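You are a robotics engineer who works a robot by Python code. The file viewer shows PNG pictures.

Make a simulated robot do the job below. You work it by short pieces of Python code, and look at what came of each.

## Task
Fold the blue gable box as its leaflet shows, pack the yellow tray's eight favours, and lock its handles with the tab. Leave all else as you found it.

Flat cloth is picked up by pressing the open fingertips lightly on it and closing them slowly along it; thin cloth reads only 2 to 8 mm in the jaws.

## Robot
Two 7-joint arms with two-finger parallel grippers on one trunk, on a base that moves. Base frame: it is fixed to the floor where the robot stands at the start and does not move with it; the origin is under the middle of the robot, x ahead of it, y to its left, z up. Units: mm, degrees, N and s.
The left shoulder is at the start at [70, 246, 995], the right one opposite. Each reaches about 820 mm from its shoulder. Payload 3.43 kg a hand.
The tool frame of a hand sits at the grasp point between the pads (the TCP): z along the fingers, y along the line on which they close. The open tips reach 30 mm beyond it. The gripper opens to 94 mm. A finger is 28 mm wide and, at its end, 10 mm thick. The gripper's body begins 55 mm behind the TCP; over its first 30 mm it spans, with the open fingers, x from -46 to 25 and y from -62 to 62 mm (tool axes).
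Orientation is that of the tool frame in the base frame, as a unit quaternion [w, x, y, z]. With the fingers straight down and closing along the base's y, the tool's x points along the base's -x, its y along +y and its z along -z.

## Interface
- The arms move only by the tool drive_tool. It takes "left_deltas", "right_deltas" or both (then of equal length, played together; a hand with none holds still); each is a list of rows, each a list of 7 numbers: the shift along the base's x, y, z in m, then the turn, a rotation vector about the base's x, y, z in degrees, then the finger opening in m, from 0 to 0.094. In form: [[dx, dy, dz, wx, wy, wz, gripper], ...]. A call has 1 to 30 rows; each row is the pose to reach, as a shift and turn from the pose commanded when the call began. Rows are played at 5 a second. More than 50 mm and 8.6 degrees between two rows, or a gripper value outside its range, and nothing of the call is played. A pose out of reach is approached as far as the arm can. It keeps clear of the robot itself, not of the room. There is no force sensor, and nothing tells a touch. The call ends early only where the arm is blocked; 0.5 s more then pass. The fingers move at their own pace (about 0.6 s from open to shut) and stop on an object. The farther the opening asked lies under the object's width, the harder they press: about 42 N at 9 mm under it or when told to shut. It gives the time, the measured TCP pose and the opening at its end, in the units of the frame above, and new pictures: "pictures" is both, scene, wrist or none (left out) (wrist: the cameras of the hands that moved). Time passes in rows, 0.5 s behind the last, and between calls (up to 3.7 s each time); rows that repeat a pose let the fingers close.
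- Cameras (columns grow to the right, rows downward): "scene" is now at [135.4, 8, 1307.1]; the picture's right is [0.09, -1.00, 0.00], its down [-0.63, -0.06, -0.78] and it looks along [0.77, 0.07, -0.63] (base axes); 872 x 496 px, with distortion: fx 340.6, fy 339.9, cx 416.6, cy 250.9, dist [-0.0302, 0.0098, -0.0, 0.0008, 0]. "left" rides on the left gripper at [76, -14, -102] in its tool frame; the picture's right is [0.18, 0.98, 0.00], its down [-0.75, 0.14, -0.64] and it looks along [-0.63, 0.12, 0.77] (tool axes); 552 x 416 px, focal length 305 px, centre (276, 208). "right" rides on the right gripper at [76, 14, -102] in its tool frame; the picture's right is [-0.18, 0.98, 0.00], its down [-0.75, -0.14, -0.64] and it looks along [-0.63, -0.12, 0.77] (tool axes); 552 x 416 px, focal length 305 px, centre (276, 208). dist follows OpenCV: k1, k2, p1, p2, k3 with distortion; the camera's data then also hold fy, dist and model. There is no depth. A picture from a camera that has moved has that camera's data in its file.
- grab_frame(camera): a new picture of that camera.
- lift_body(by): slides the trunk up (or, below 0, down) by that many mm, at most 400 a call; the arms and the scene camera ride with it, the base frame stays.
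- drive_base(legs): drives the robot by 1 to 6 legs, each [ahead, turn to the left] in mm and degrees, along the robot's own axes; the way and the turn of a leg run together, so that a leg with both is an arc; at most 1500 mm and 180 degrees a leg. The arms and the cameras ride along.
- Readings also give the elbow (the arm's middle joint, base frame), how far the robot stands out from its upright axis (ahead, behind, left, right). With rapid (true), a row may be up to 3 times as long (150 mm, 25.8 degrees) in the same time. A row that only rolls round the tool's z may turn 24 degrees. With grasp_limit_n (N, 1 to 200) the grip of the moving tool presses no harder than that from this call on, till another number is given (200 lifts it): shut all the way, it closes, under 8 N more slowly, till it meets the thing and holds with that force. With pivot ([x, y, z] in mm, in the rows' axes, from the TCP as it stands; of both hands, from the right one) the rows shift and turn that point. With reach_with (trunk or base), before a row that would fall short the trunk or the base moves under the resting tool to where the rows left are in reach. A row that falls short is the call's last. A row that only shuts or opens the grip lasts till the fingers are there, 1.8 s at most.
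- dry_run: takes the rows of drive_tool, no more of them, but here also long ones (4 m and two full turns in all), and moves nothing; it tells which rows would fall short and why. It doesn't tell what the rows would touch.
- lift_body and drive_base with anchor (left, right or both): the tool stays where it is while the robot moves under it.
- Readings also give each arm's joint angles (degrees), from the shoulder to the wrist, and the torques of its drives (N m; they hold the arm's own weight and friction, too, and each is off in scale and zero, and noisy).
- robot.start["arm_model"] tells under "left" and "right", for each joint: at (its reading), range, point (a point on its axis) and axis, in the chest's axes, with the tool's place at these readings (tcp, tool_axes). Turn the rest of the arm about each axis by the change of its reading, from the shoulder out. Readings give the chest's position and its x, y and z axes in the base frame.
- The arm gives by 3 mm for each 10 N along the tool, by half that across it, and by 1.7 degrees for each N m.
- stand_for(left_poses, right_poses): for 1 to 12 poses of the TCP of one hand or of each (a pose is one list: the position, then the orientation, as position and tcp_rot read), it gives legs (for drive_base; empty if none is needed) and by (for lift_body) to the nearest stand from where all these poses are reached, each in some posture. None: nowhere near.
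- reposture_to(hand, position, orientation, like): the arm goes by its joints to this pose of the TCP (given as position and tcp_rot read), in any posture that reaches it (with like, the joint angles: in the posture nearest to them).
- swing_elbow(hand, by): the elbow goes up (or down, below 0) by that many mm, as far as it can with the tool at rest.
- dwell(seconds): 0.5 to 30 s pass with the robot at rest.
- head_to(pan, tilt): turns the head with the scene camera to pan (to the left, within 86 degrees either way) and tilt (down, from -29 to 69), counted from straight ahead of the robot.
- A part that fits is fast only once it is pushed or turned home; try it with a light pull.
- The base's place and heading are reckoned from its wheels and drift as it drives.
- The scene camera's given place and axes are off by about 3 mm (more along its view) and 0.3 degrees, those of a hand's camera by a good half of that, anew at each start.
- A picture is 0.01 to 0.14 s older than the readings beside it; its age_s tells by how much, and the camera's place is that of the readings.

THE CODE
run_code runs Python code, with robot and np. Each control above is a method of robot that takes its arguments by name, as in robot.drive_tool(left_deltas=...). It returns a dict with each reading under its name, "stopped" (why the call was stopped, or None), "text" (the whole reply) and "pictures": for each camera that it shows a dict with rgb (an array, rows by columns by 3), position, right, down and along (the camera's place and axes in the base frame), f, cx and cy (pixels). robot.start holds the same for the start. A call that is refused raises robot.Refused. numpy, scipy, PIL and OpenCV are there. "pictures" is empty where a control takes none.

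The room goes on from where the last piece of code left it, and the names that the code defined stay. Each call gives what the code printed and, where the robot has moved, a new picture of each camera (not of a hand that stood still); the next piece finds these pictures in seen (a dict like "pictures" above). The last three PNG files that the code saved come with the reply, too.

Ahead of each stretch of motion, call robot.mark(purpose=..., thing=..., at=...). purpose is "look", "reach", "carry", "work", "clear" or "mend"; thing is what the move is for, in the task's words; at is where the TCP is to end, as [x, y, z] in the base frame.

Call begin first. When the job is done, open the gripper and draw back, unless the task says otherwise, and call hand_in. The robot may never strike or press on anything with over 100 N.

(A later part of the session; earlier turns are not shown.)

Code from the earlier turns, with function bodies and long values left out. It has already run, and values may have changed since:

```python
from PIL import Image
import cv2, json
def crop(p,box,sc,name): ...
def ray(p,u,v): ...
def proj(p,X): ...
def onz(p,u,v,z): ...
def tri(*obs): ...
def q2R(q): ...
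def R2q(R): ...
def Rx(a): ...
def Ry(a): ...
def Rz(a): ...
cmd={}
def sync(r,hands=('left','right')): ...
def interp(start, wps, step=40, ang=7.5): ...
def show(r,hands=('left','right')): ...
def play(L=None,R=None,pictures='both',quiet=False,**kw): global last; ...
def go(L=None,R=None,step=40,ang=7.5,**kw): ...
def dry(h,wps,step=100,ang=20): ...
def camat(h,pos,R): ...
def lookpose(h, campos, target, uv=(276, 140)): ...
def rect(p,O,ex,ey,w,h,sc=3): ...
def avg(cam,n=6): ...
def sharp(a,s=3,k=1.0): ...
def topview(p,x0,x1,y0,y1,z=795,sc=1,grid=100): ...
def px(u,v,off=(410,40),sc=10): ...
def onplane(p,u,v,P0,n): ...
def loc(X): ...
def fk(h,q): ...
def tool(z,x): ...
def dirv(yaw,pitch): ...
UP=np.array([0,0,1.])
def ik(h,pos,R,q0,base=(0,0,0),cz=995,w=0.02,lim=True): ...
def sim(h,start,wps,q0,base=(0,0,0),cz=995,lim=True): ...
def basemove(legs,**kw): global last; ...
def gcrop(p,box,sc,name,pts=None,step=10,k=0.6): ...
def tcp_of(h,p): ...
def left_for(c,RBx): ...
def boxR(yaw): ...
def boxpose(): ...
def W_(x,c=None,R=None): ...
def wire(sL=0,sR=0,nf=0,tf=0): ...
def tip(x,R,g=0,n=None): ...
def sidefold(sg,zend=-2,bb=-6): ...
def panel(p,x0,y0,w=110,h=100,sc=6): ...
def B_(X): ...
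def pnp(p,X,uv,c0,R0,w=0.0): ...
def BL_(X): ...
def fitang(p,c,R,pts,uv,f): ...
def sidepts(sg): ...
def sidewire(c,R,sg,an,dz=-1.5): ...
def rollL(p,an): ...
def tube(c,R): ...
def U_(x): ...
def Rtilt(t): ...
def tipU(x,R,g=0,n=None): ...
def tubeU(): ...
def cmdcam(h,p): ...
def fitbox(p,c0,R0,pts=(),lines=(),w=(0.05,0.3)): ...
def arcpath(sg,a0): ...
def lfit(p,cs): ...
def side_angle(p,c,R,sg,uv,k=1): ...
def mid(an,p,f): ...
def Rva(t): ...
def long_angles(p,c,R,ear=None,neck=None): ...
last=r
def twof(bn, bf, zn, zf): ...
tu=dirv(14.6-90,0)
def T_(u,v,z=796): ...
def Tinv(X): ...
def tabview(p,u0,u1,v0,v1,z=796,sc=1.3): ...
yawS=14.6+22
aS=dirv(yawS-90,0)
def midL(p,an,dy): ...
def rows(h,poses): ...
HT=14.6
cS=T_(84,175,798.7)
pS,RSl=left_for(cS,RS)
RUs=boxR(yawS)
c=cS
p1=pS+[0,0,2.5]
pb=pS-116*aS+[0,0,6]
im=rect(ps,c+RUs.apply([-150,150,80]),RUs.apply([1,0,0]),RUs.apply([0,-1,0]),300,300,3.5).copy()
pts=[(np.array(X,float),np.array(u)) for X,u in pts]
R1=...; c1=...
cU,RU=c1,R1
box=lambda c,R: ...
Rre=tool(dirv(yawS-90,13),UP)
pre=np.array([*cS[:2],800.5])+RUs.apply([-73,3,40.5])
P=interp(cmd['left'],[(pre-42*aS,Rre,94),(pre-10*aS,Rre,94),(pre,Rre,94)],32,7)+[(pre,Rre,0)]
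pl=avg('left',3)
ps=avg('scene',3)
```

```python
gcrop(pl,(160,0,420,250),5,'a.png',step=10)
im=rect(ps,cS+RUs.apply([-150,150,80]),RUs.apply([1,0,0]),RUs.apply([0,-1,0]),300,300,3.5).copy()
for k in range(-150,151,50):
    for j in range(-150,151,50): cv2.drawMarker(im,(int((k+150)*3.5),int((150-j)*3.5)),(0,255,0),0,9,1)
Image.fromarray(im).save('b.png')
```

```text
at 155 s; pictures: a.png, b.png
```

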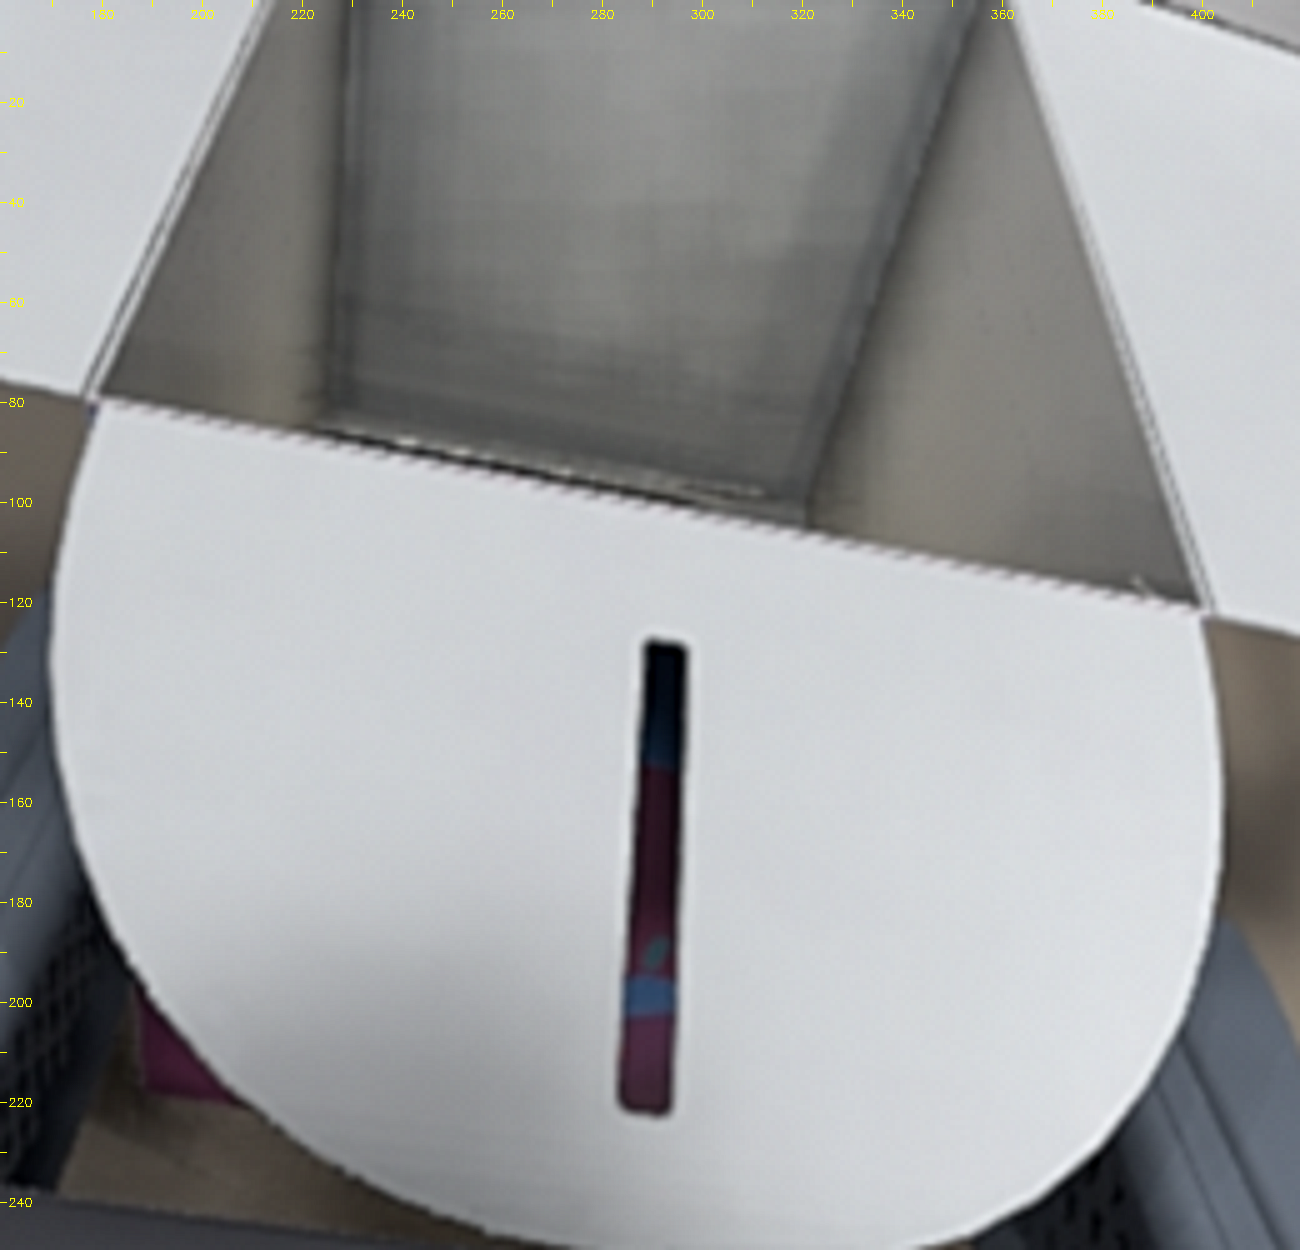

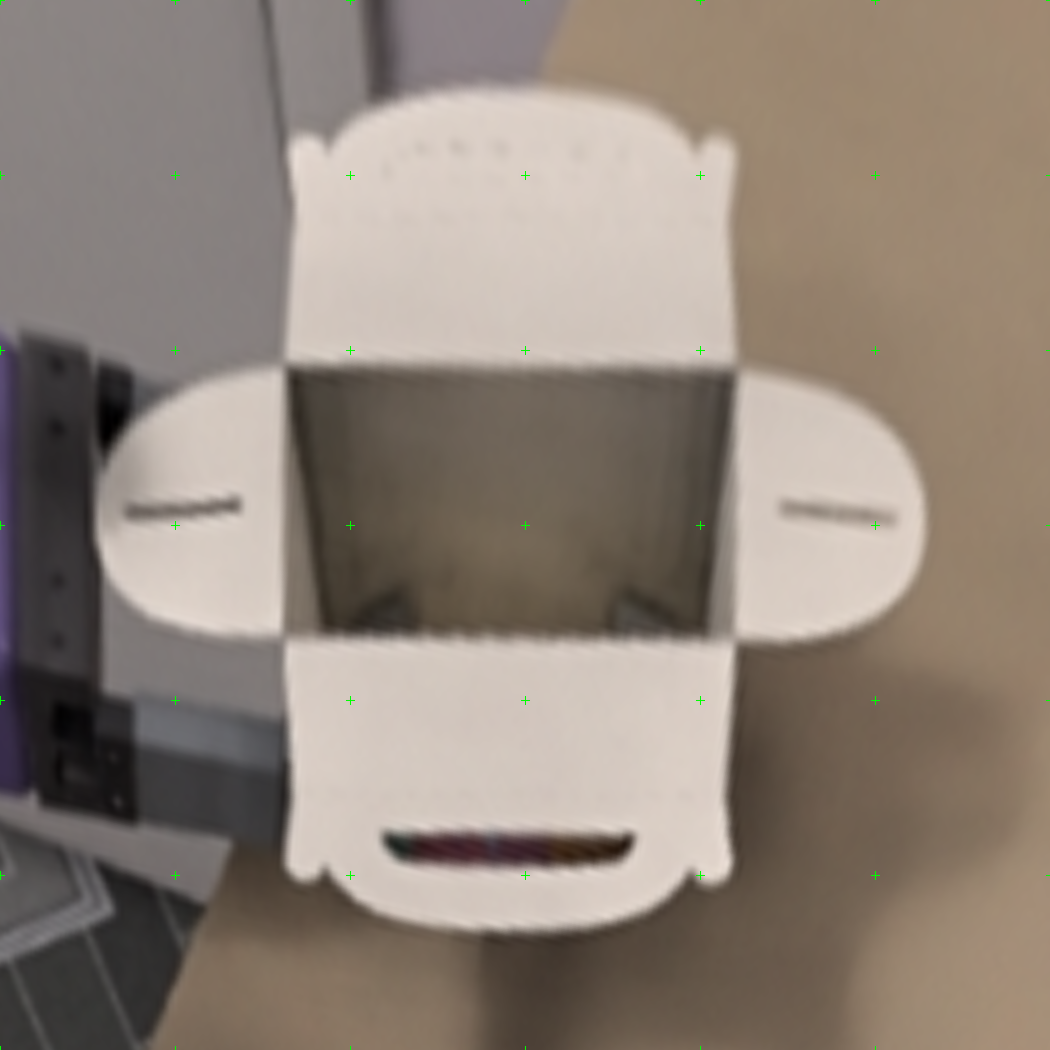

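```python
A=np.array
pts=[(A([-65,40,0.]),A([188.4,218.4])),(A([-64.3,38.7,80]),A([179.6,78.6])),(A([-64.3,-38.7,80]),A([399.2,120.3]))]
lines=[(A([-65,38.7,80.]),A([0,38.7,80.]),A([214,1.])),(A([-65,-38.7,80.]),A([0,-38.7,80.]),A([361.3,1.])),
 (A([63.7,38.7,0.]),A([63.7,38.7,80.]),A([228.5,2.])),(A([63.7,38.7,0.]),A([63.7,38.7,80.]),A([225,80.])),
 (A([63.7,-38.7,0.]),A([63.7,-38.7,80.]),A([355,2.])),(A([63.7,-38.7,0.]),A([63.7,-38.7,80.]),A([321.5,95.]))]
plc=cmdcam('left',pl)
c1,R1=fitbox(plc,cS+RUs.apply([5,3,2]),RUs,pts,lines);print(c1,Tinv(c1),R1.as_matrix())
gcrop(plc,(160,0,420,250),5,'a.png',pts=box(c1,R1))
print(cmd['left'][1].inv().apply(c1-cmd['left'][0]))
print('TCP in box',R1.inv().apply(cmd['left'][0]-c1))
```

```text
shift [-2.79  2.   -0.83] turn [-0.05  0.04 -0.04] res [-0.84 -0.7   0.08  0.49  0.63 -0.02  0.18  0.41 -0.69 -0.25  1.18 -0.86]
[562.36 284.03 799.87] [ 84.18 180.47 799.87] [[ 0.6  0.8  0. ]
 [-0.8  0.6 -0. ]
 [-0.  -0.   1. ]]
[-23.16  -2.    82.54]
TCP in box [-75.24  -2.09  41.09]
at 155 s; pictures: a.png
```

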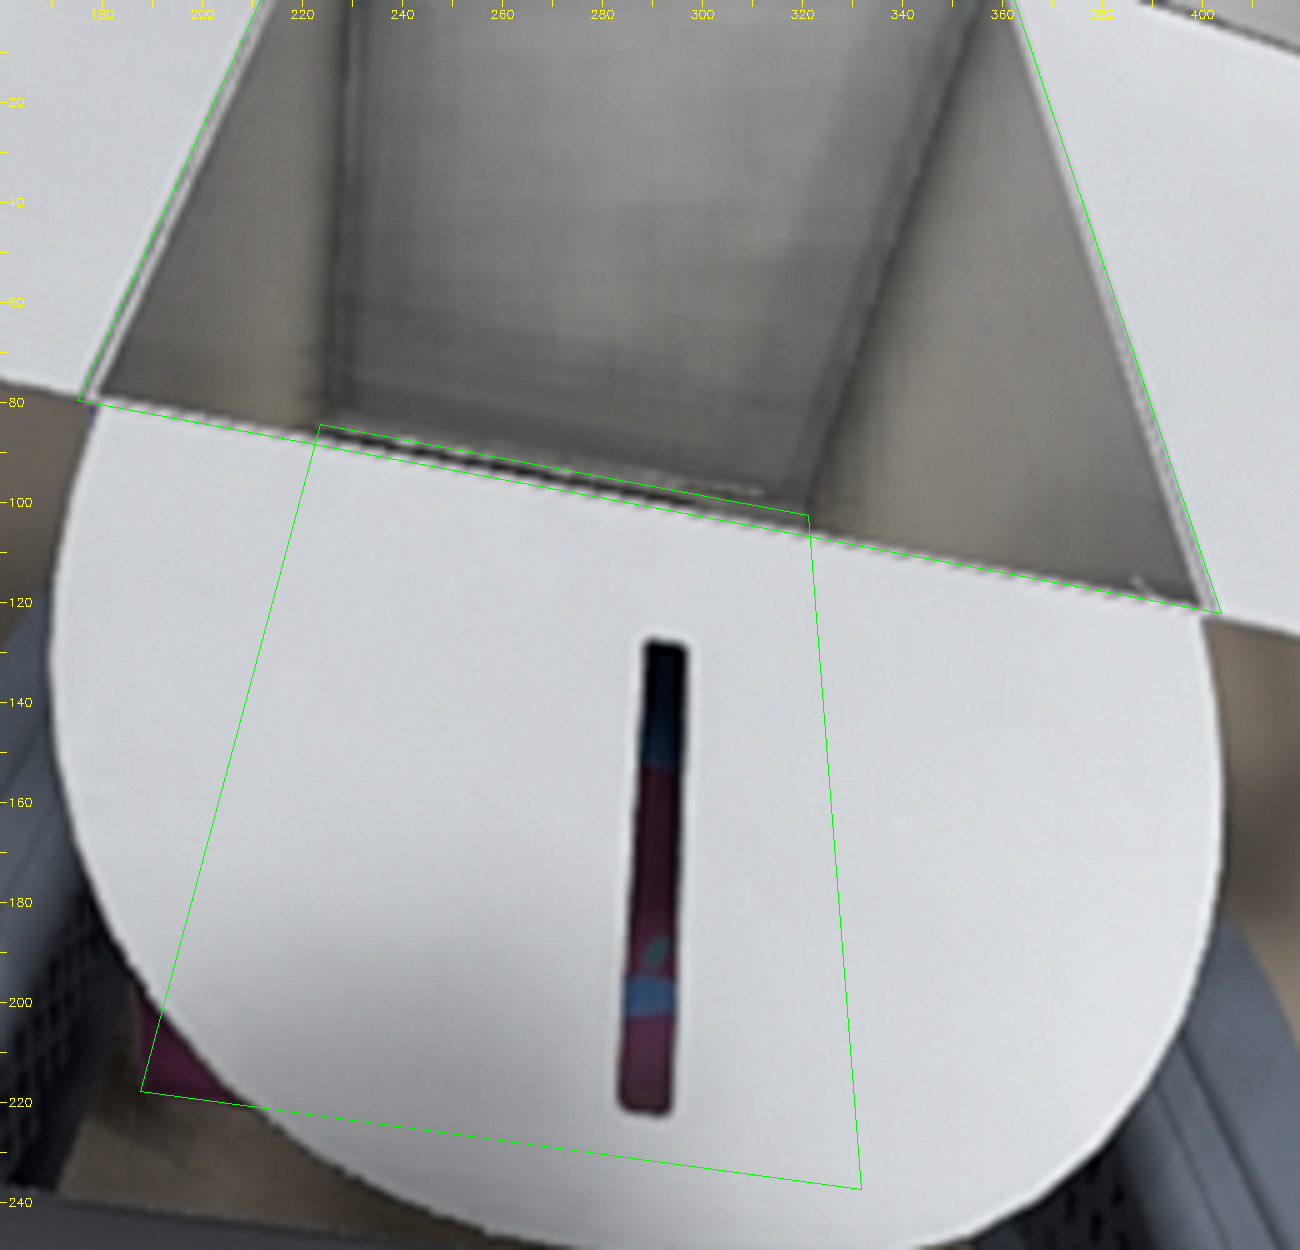

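```python
inL=(cmd['left'][1].inv().apply(c1-cmd['left'][0])*[1,0,1]+[0,0,0.7],cmd['left'][1].inv()*RUs)
print(inL[0],inL[1].as_matrix())
w1=left_for(c1+[0,0,30]+5*tu,RUs);w2=left_for(T_(290,35,862),boxR(HT+8));w3=left_for(T_(515,-44,862),boxR(HT))
LwC=[(*w1,0),(*w2,0),(*w3,0)]
dry('left',LwC)
sim('left',cmd['left'],LwC,last['left_joint angles'],(81.8,-29,14.7))
robot.mark(purpose='carry',thing='blue gable box',at=list(map(float,w3[0])))
r=go(L=LwC,step=38)
```

```text
[-23.16   0.    83.24] [[ 0.22  0.    0.97]
 [ 0.   -1.   -0.  ]
 [ 0.97  0.   -0.22]]
every row is in reach
[142.  22. -15. 107. 103. -90.  58.] err 0.0 elb [ 239.  386. 1185.] wr [408. 489. 914.]
[155.   8.   4. 135. 113. -79.  43.] err 0.0 elb [ 219.  298. 1244.] wr [373. 289. 946.]
[151. -12.  41. 124. 139. -62.  33.] err 0.0 elb [ 256.  187. 1229.] wr [388.  63. 946.]
left [431.9, -115.5, 901.9] w 77.5 z [0.25, -0.94, -0.22] x [0.06, -0.22, 0.97] J [146.6, -7.4, 43.3, 124.9, 136.7, -56.5, 26.1] elb [271.8, 217.7, 1219.7] err [-2.71  0.52 -1.39]
t 158.1 stopped None chest [83.0, -27.3, 994.9] base [81.8, -31.7, 14.7]
at 158 s; pictures: scene, left
```

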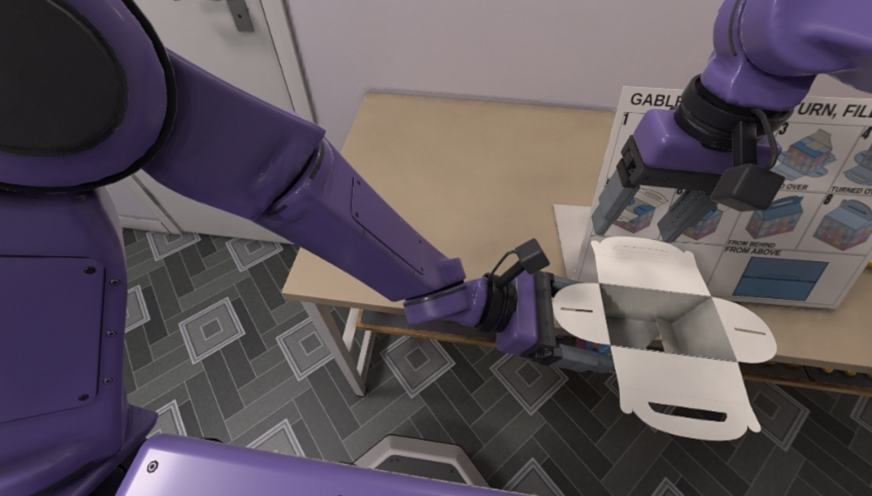

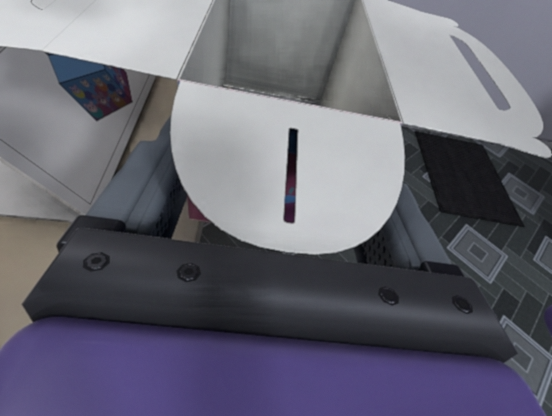

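```python
pl=avg('left',3);pr=avg('right',3);ps=avg('scene',3)
ims=[tabview(p_,-200,2000,-1200,300,0,0.3) for p_ in(pl,ps,pr)]
old=[k for k,v in globals().items() if isinstance(v,dict) and 'rgb' in v and v['rgb'].shape[1]==872]
print(old)
p0=robot.start['pictures']['scene']
ims.append(tabview(p0,-200,2000,-1200,300,0,0.3))
Image.fromarray(np.vstack([np.hstack(ims[:2]),np.hstack(ims[2:])])).save('a.png')
for k in old: print(k,np.round(globals()[k]['position']),np.round(globals()[k]['along'],2))
```

```text
['S0', 'S1', 'S2', 'S3', 'S7', 'S8', 'S9', 'S12', 'S13', 'S14', 'S18', 'S52', 'ps']
S0 [ 135.    8. 1307.] [ 0.77  0.07 -0.63]
S1 [ 135.    8. 1308.] [ 0.77  0.07 -0.63]
S2 [ 122.   10. 1287.] [ 0.58  0.08 -0.81]
S3 [ 315.  -64. 1287.] [ 0.58 -0.12 -0.81]
S7 [ 199.   13. 1286.] [ 0.54  0.23 -0.81]
S8 [ 199.   13. 1286.] [ 0.54  0.22 -0.81]
S9 [ 199.   13. 1286.] [ 0.54  0.22 -0.81]
S12 [ 200.   13. 1287.] [ 0.54  0.22 -0.81]
S13 [ 199.   13. 1286.] [ 0.54  0.22 -0.81]
S14 [ 200.   13. 1287.] [ 0.54  0.23 -0.81]
S18 [ 199.   13. 1286.] [ 0.54  0.22 -0.81]
S52 [ 199.   13. 1287.] [ 0.54  0.22 -0.81]
ps [ 199.   13. 1286.] [ 0.54  0.23 -0.81]
at 158 s; pictures: a.png
```

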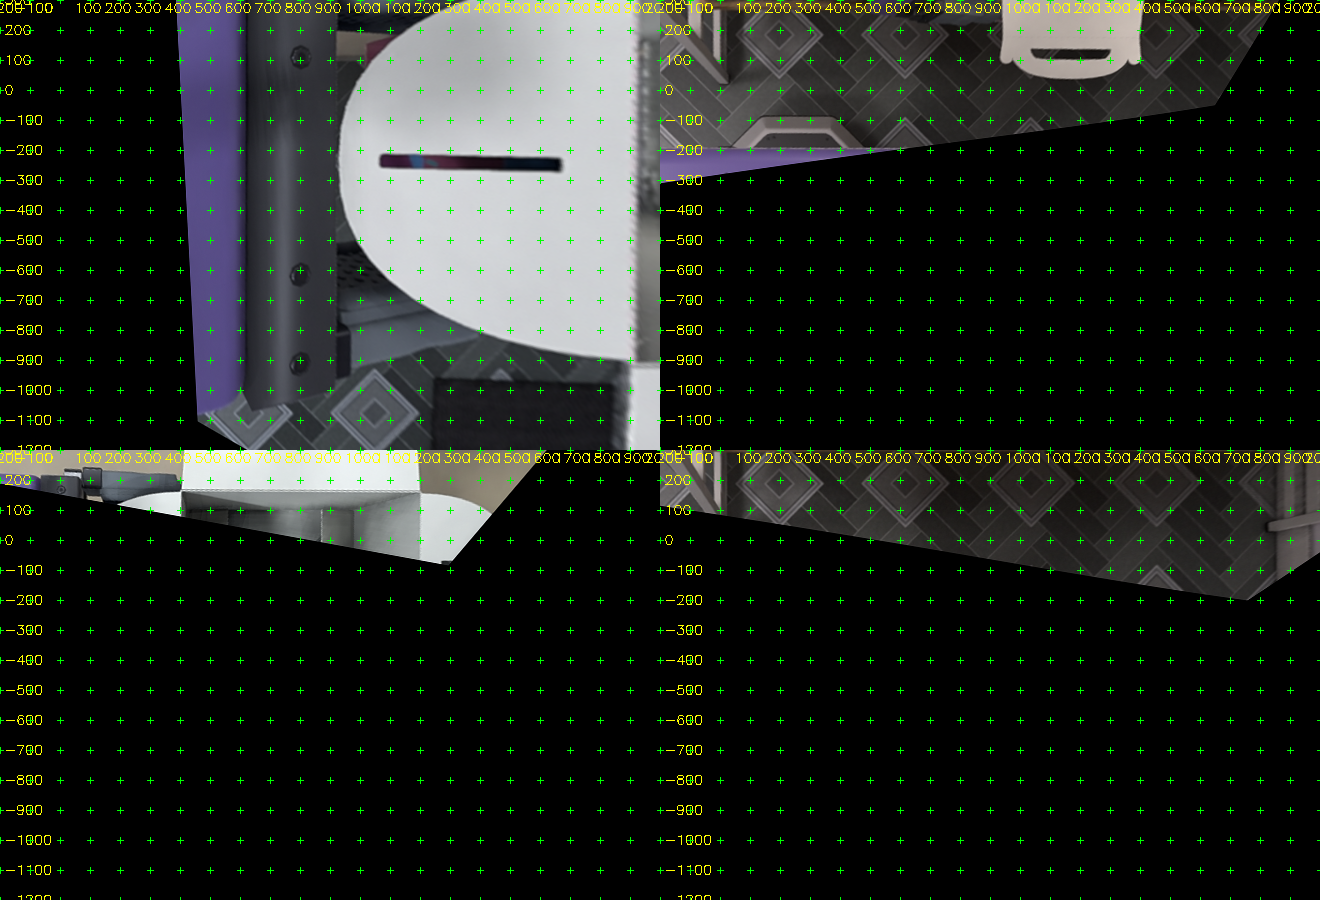

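```python
b0=Tinv([81.8,-31.7,0]);bT=np.array([980,-280])
dv=bT-b0[:2];ang=np.degrees(np.arctan2(dv[0],dv[1]));dist=np.linalg.norm(dv);print(ang,dist)
robot.mark(purpose='carry',thing='blue gable box (to the yellow tray)',at=list(map(float,left_for(T_(1226,40,862),boxR(HT))[0])))
gl,gr=cmd['left'][2],cmd['right'][2]
rel={h:(Rz(-14.7).apply(cmd[h][0]-[81.8,-31.7,0]),Rz(-14.7)*cmd[h][1]) for h in cmd}
r=basemove([[0,float(-ang-0.1)]])
Image.fromarray(r['pictures']['scene']['rgb']).resize((1744,992),Image.BICUBIC).save('a.png')
```

```text
83.25338430505893 716.3814878347281
left [22.4, -383.9, 902.2] w 77.5 z [-0.92, -0.32, -0.22] x [-0.21, -0.07, 0.97] J [146.5, -7.4, 43.2, 124.8, 136.5, -56.3, 26.2] elb [341.5, -198.7, 1219.1] err [0. 0. 0.]
right [21.0, -470.9, 1021.4] w 64.3 z [0.01, 0.0, -1.0] x [-0.32, 0.95, -0.0] J [159.0, 47.1, 49.0, 112.9, -10.2, -110.1, 85.2] elb [-282.7, -328.4, 1186.5] err [0. 0. 0.]
t 162.3 stopped None chest [82.8, -27.3, 994.9] base [85.0, -25.6, -71.2]
at 162 s; pictures: scene, right, left, a.png
```

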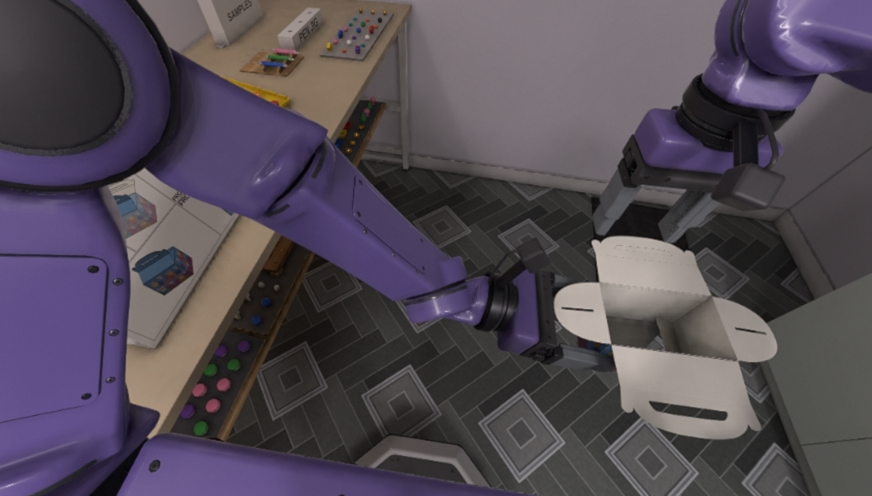

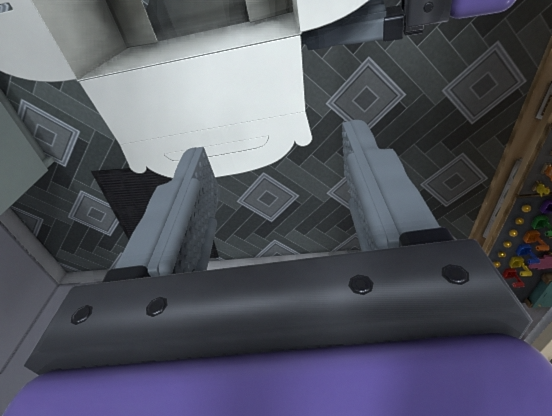

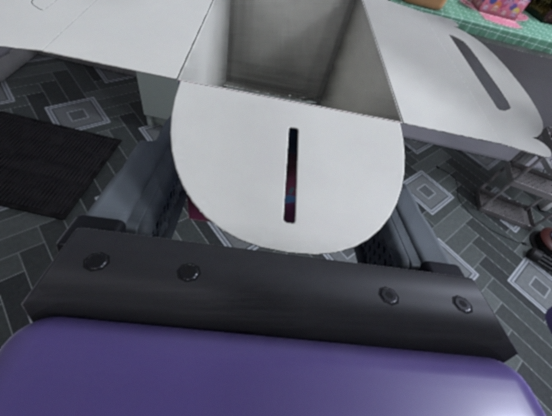

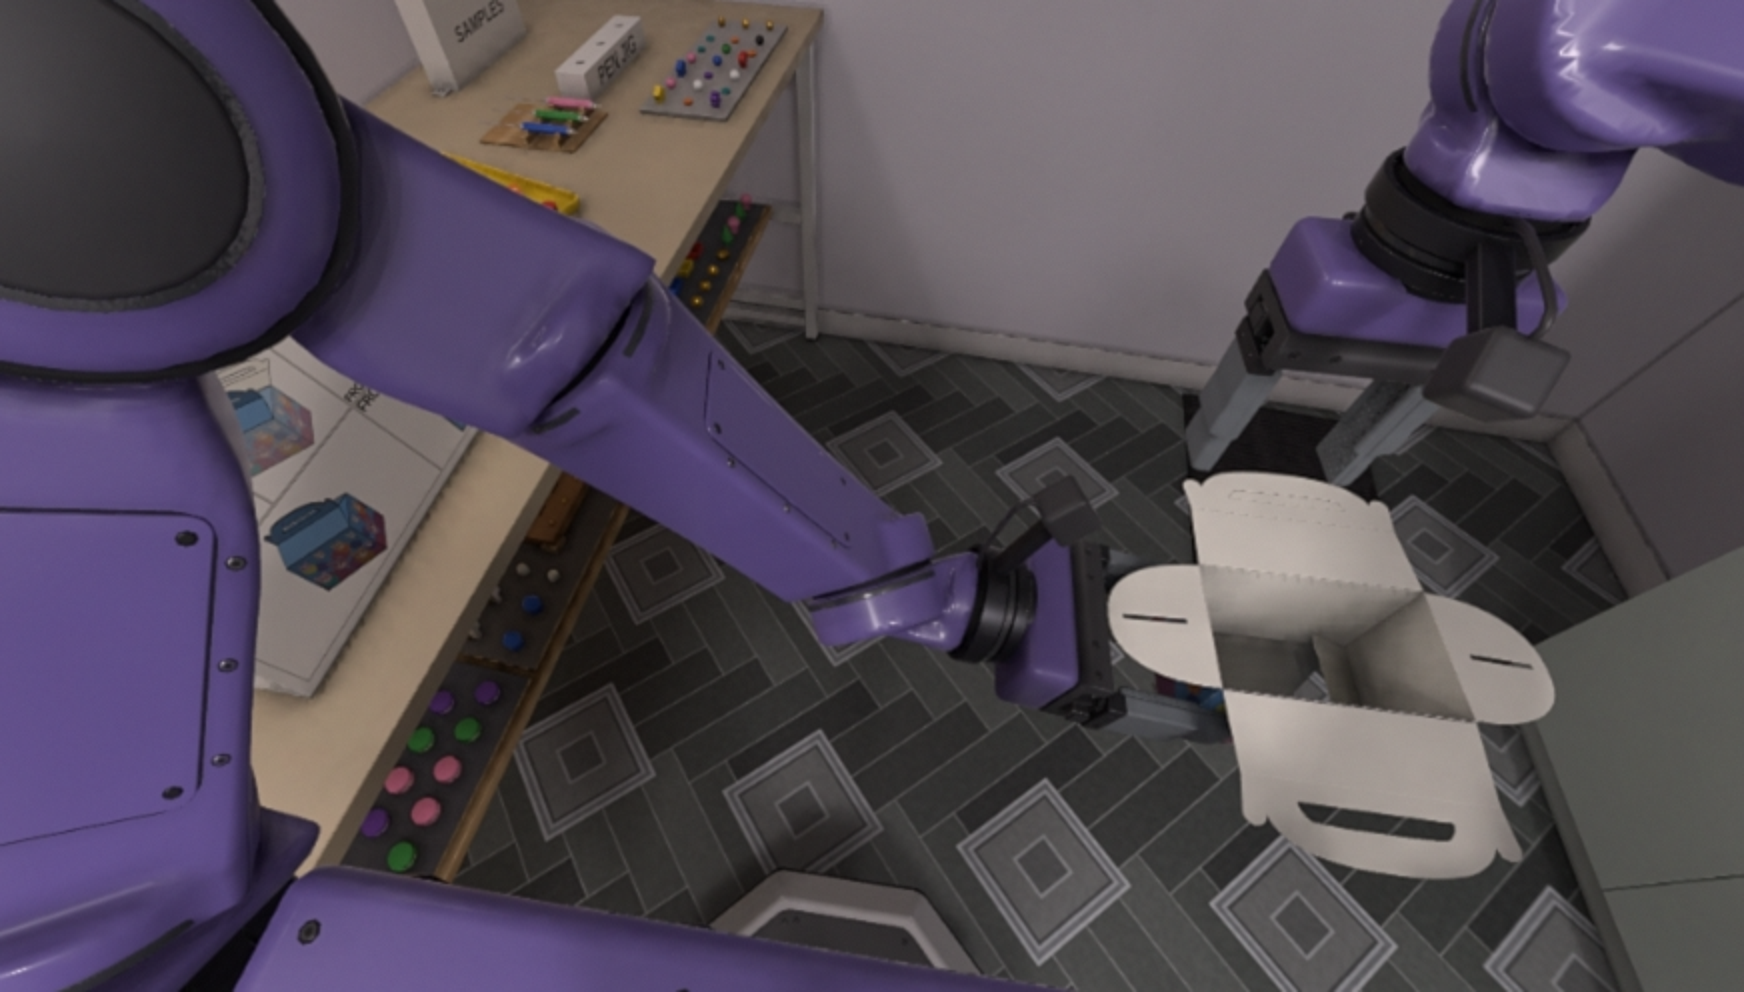

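```python
ps=avg('scene',3);S60=ps
Image.fromarray(tabview(ps,300,1900,-200,650,799,1.0)).save('a.png')
print(Tinv([85,-25.6,0]))
for uv in ((172,418),(215,345),(345,118),(410,6)): print(Tinv(onz(ps,*uv,799)))
# cabinet foot
for uv in ((762,350),(815,490)): print(Tinv(onz(ps,*uv,0)))
```

```text
[ 263.48 -359.53    0.  ]
[395.58  -9.4  799.  ]
[498.39 -10.93 799.  ]
[1093.5    -5.23  799.  ]
[1853.95    5.16  799.  ]
[ 1117.85 -1566.       0.  ]
[  659.4  -1558.04     0.  ]
at 162 s; pictures: a.png
```

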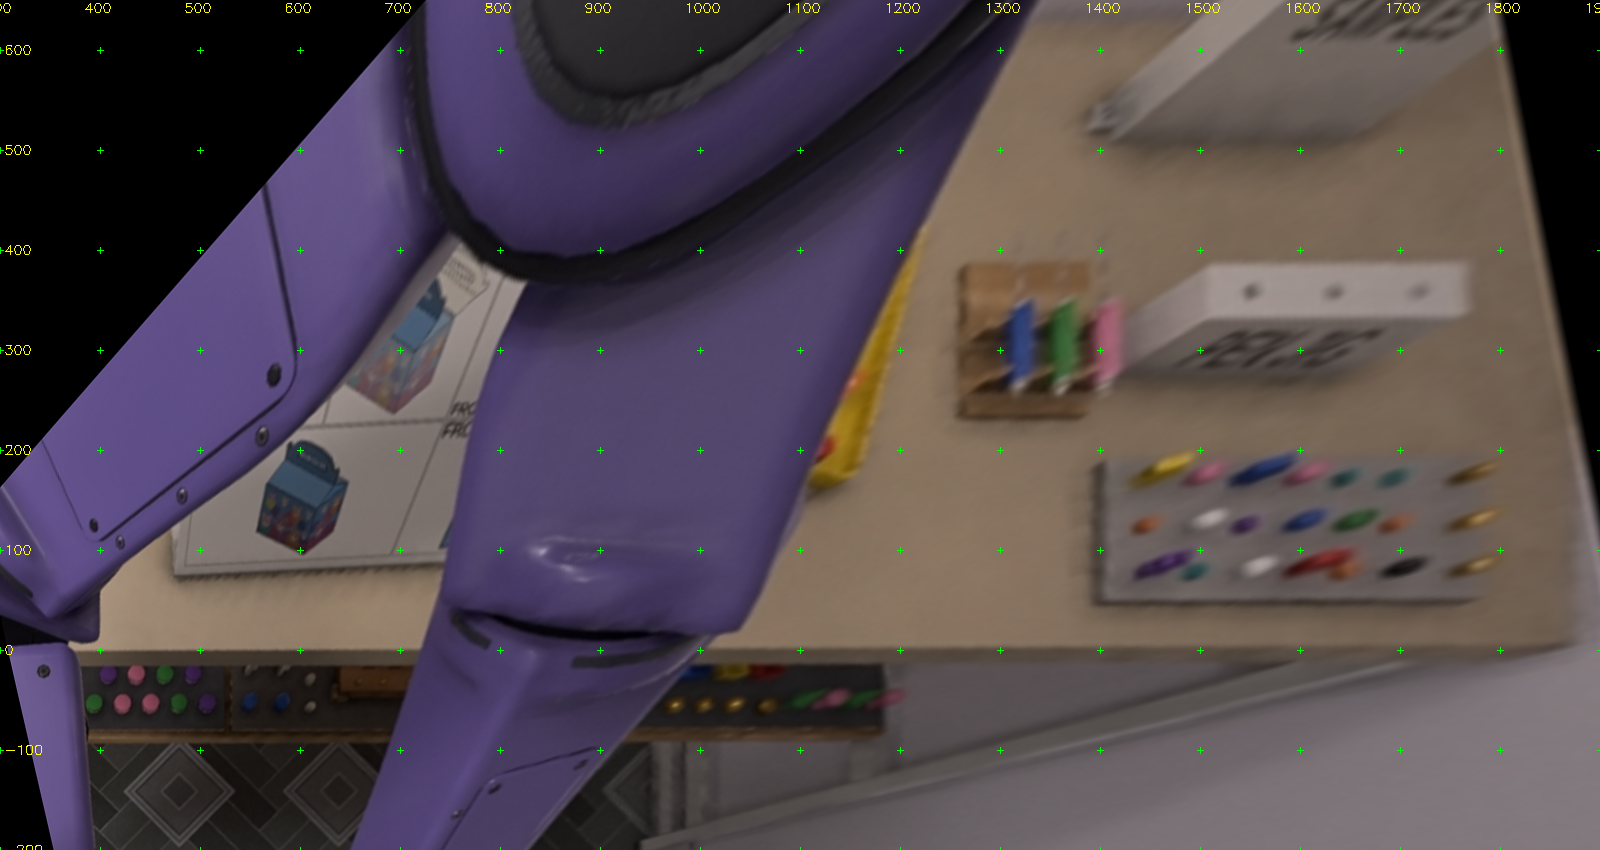

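```python
r=basemove([[721,4.3],[0,80.5]])
print(Tinv([*r['robot x, y, heading'][:2],0]),r['robot x, y, heading'][2]-HT)
ps=avg('scene',3)
Image.fromarray(ps['rgb']).resize((1744,992),Image.BICUBIC).save('a.png')
Image.fromarray(tabview(ps,700,1600,-100,650,799,1.4)).save('b.png')
```

```text
left [694.3, -784.2, 902.7] w 77.5 z [0.24, -0.94, -0.23] x [0.05, -0.22, 0.97] J [146.4, -7.4, 43.3, 124.7, 136.5, -56.3, 26.1] elb [536.7, -453.7, 1217.3] err [0. 0. 0.]
right [781.6, -792.0, 1021.0] w 64.3 z [-0.0, 0.01, -1.0] x [-0.97, -0.25, 0.0] J [159.0, 47.0, 48.9, 112.9, -10.2, -110.0, 85.1] elb [614.1, -1083.5, 1191.1] err [0. 0. 0.]
t 169.8 stopped None chest [344.9, -696.5, 995.4] base [346.5, -695.7, 14.3]
[ 977.86 -275.38    0.  ] -0.29999999999999893
at 170 s; pictures: scene, right, left, a.png, b.png
```

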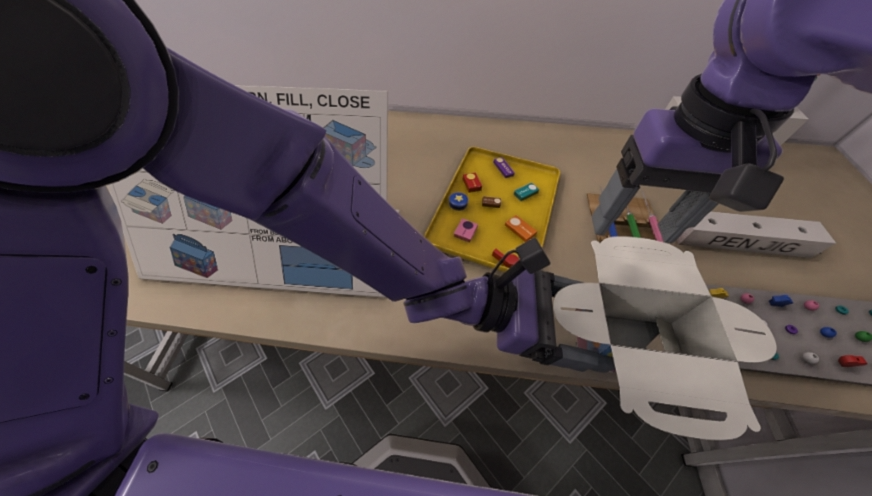

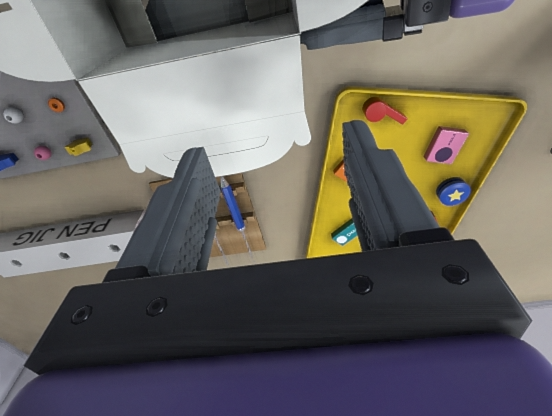

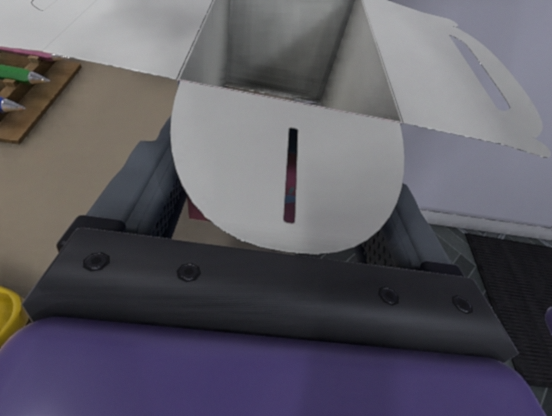

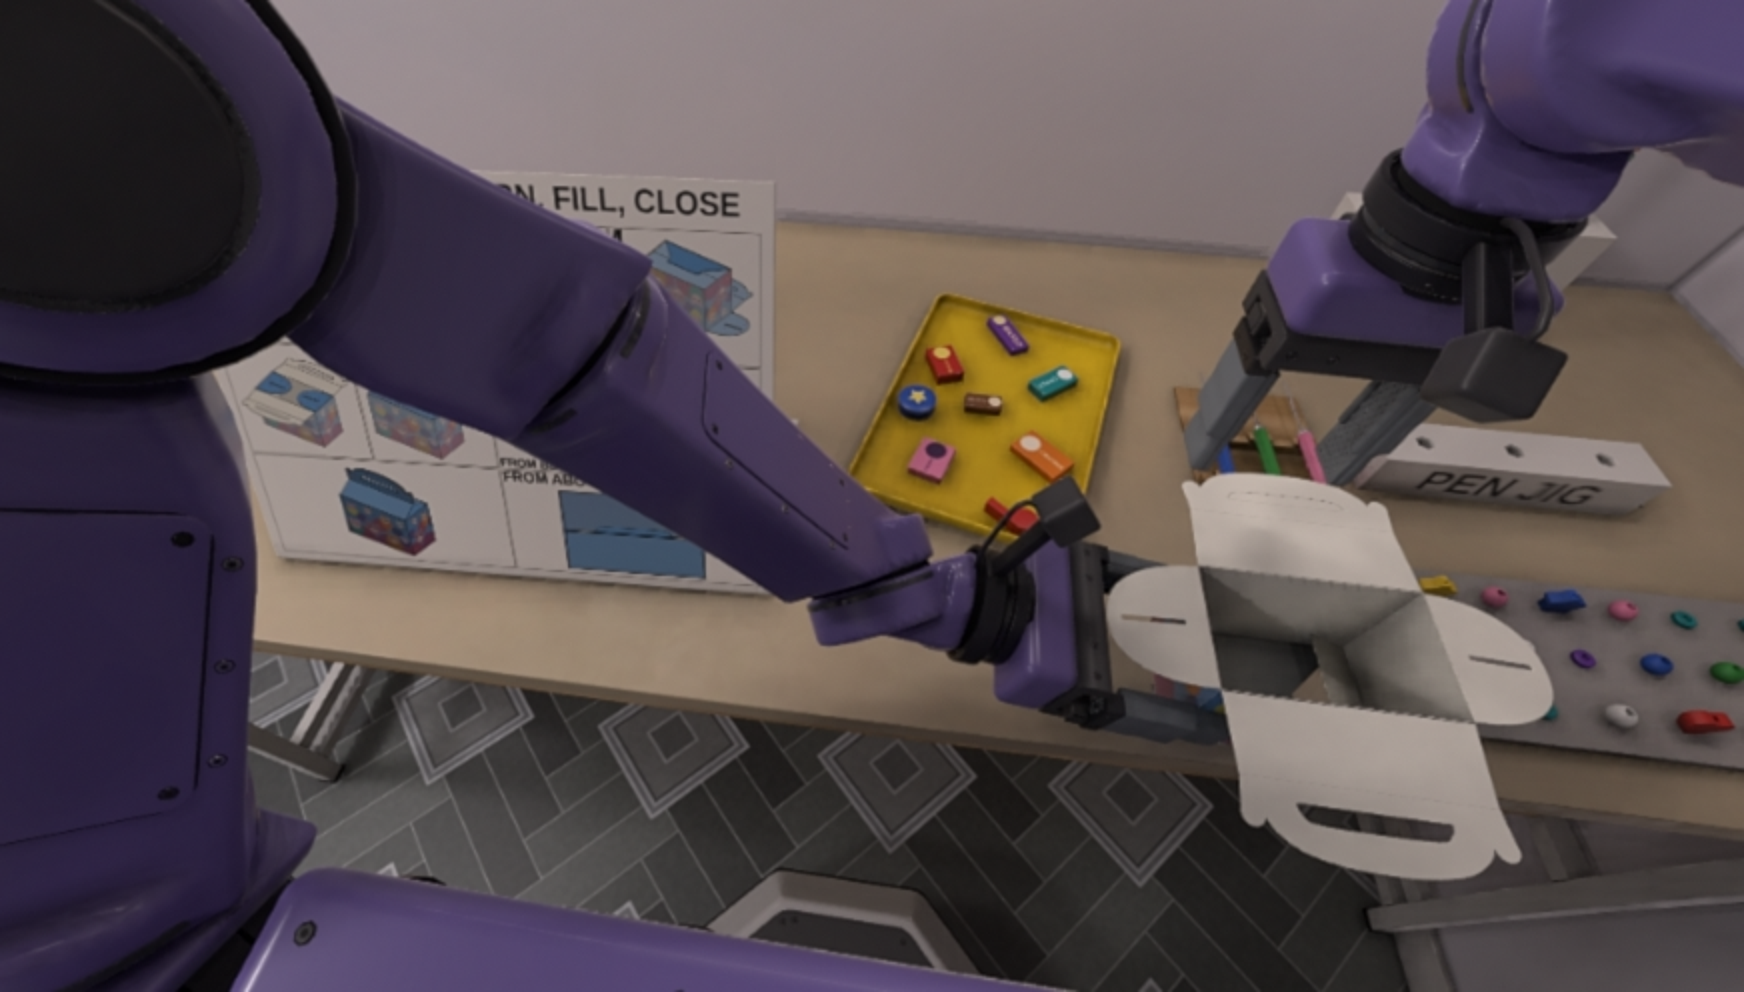

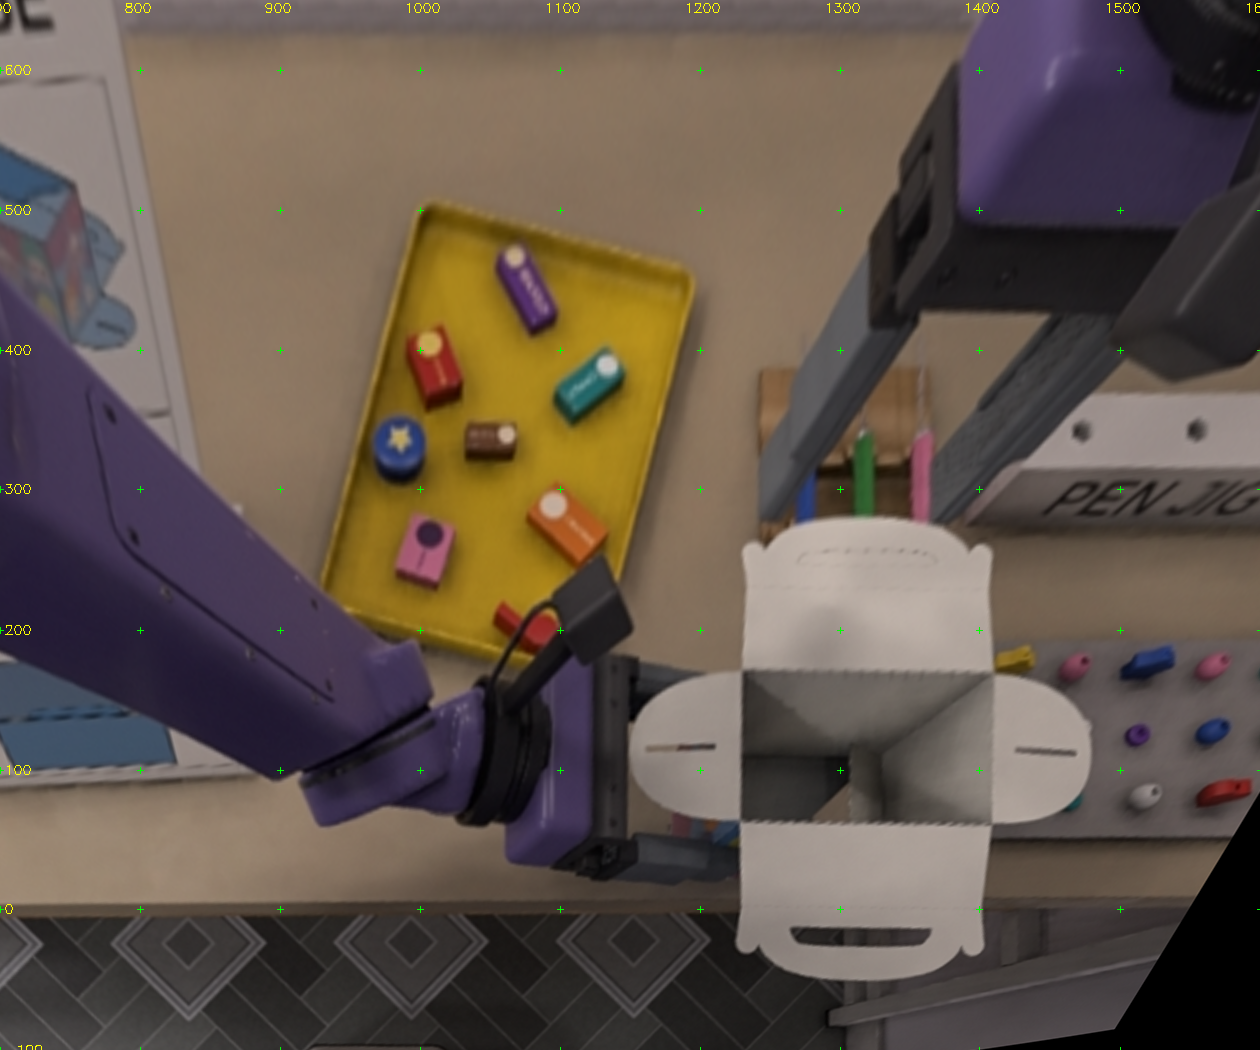

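```python
ps=avg('scene',8);pr=avg('right',6);S61=ps;R61=pr
gcrop(ps,(415,135,575,285),7,'a.png',step=10)
gcrop(pr,(300,75,540,265),5,'b.png',step=10)
```

```text
at 170 s; pictures: a.png, b.png
```

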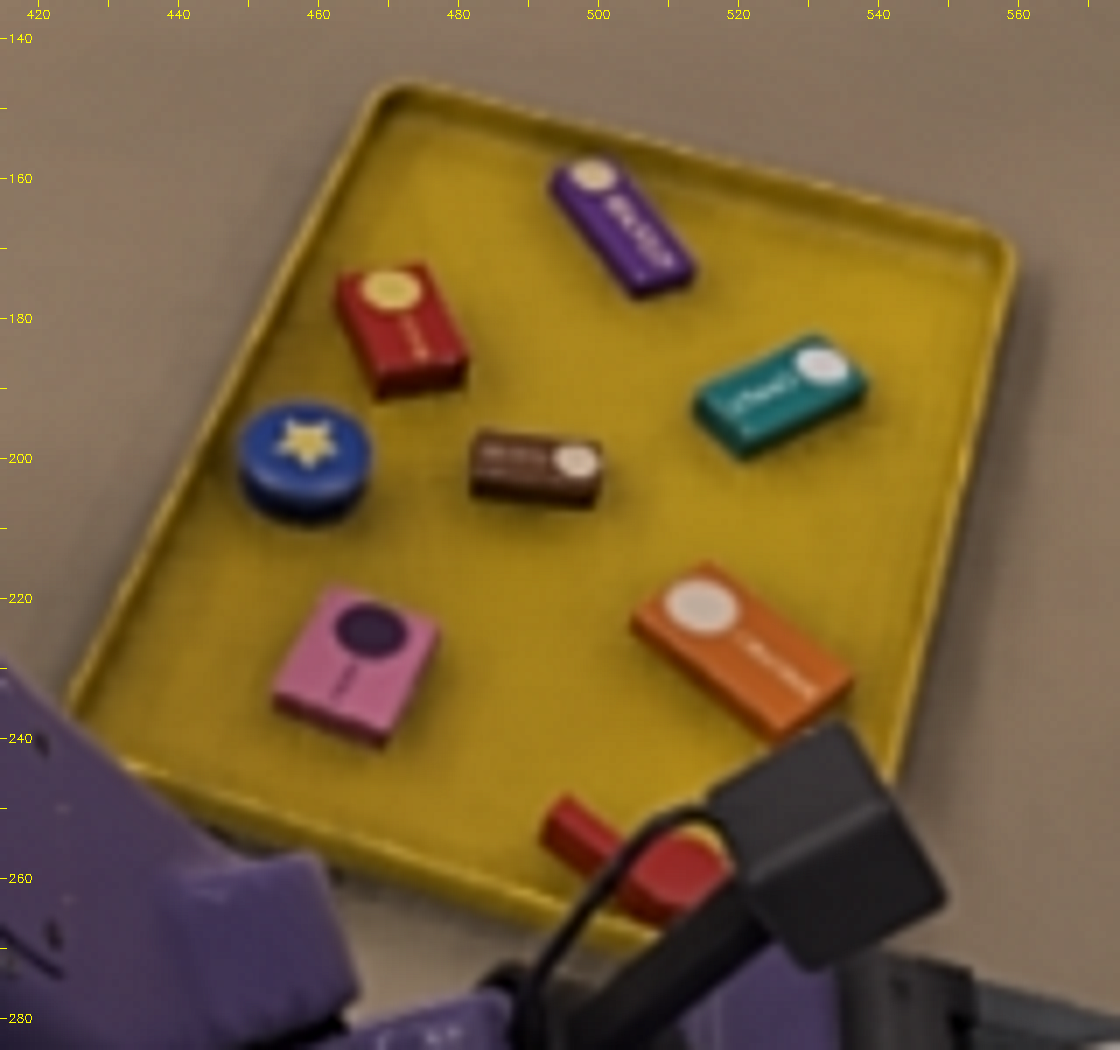

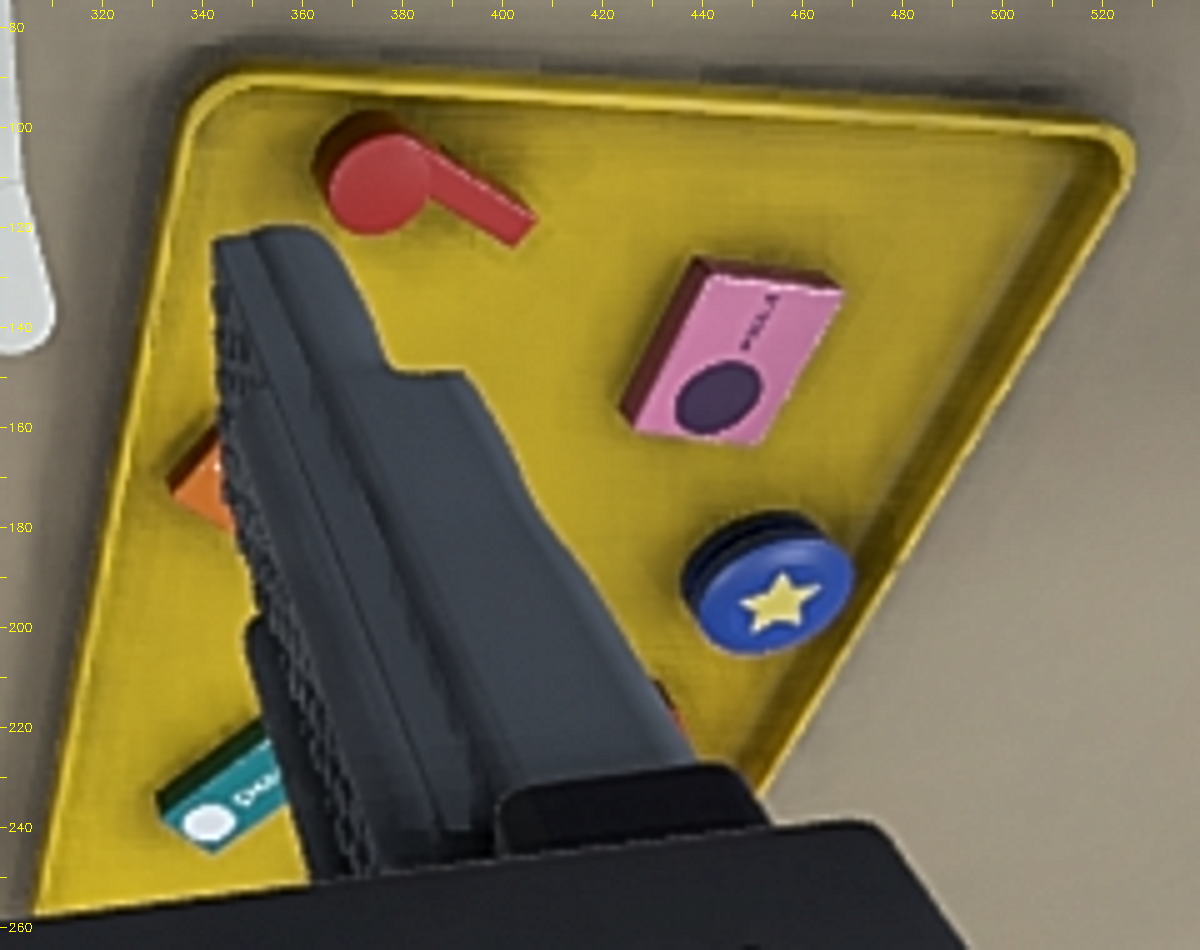

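```python
def sc_(x,y): return (415+x/7-.5,135+y/7-.5)
def rc_(x,y): return (300+x/5-.5,75+y/5-.5)
M={'pink dot':((371,632),(718,397)),'pink NL':((273,688),(846,292)),'pink NR':((387,728),(710,274)),'pink FR':((441,626),(634,430)),'pink FL':((332,586),(760,446)),'star':((305,440),(779,603)),'teal dot':((821,366),(209,824)),'whistle':((680,868),(380,184)),'orange FR':((853,680),(169,491))}
for k,(a,b) in M.items():
    X=tri((ps,*sc_(*a)),(pr,*rc_(*b)));X=X[0] if isinstance(X,tuple) else X
    print(k,np.round(Tinv(X),1),'scene@',np.round(Tinv(onz(ps,*sc_(*a),X[2])),1),'right@',np.round(Tinv(onz(pr,*rc_(*b),X[2])),1))
Image.fromarray(tabview(ps,920,1210,140,510,814,3.0)).save('a.png')
Image.fromarray(tabview(pr,920,1210,140,510,814,3.0)).save('b.png')
```

```text
pink dot [1006.   259.9  808.5] scene@ [1006.   260.1  808.5] right@ [1006.1  259.8  808.5]
pink NL [981.9 237.6 808.4] scene@ [981.8 237.7 808.4] right@ [982.  237.4 808.4]
pink NR [1011.8  228.2  807.7] scene@ [1011.6  229.1  807.7] right@ [1012.2  227.4  807.7]
pink FR [1024.2  265.6  807.7] scene@ [1024.2  265.3  807.7] right@ [1024.1  265.8  807.7]
pink FL [994.8 274.6 809.4] scene@ [994.9 274.  809.4] right@ [994.6 275.2 809.4]
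star [984.2 322.2 814.1] scene@ [984.2 322.6 814.1] right@ [984.4 321.8 814.1]
teal dot [1131.4  383.7  804.6] scene@ [1131.3  382.8  804.6] right@ [1131.3  384.6  804.6]
whistle [1084.5  192.4  809.5] scene@ [1084.2  193.8  809.5] right@ [1085.2  191.2  809.5]
orange FR [1133.7  267.5  799.8] scene@ [1133.6  268.2  799.8] right@ [1133.9  266.9  799.8]
at 170 s; pictures: a.png, b.png
```

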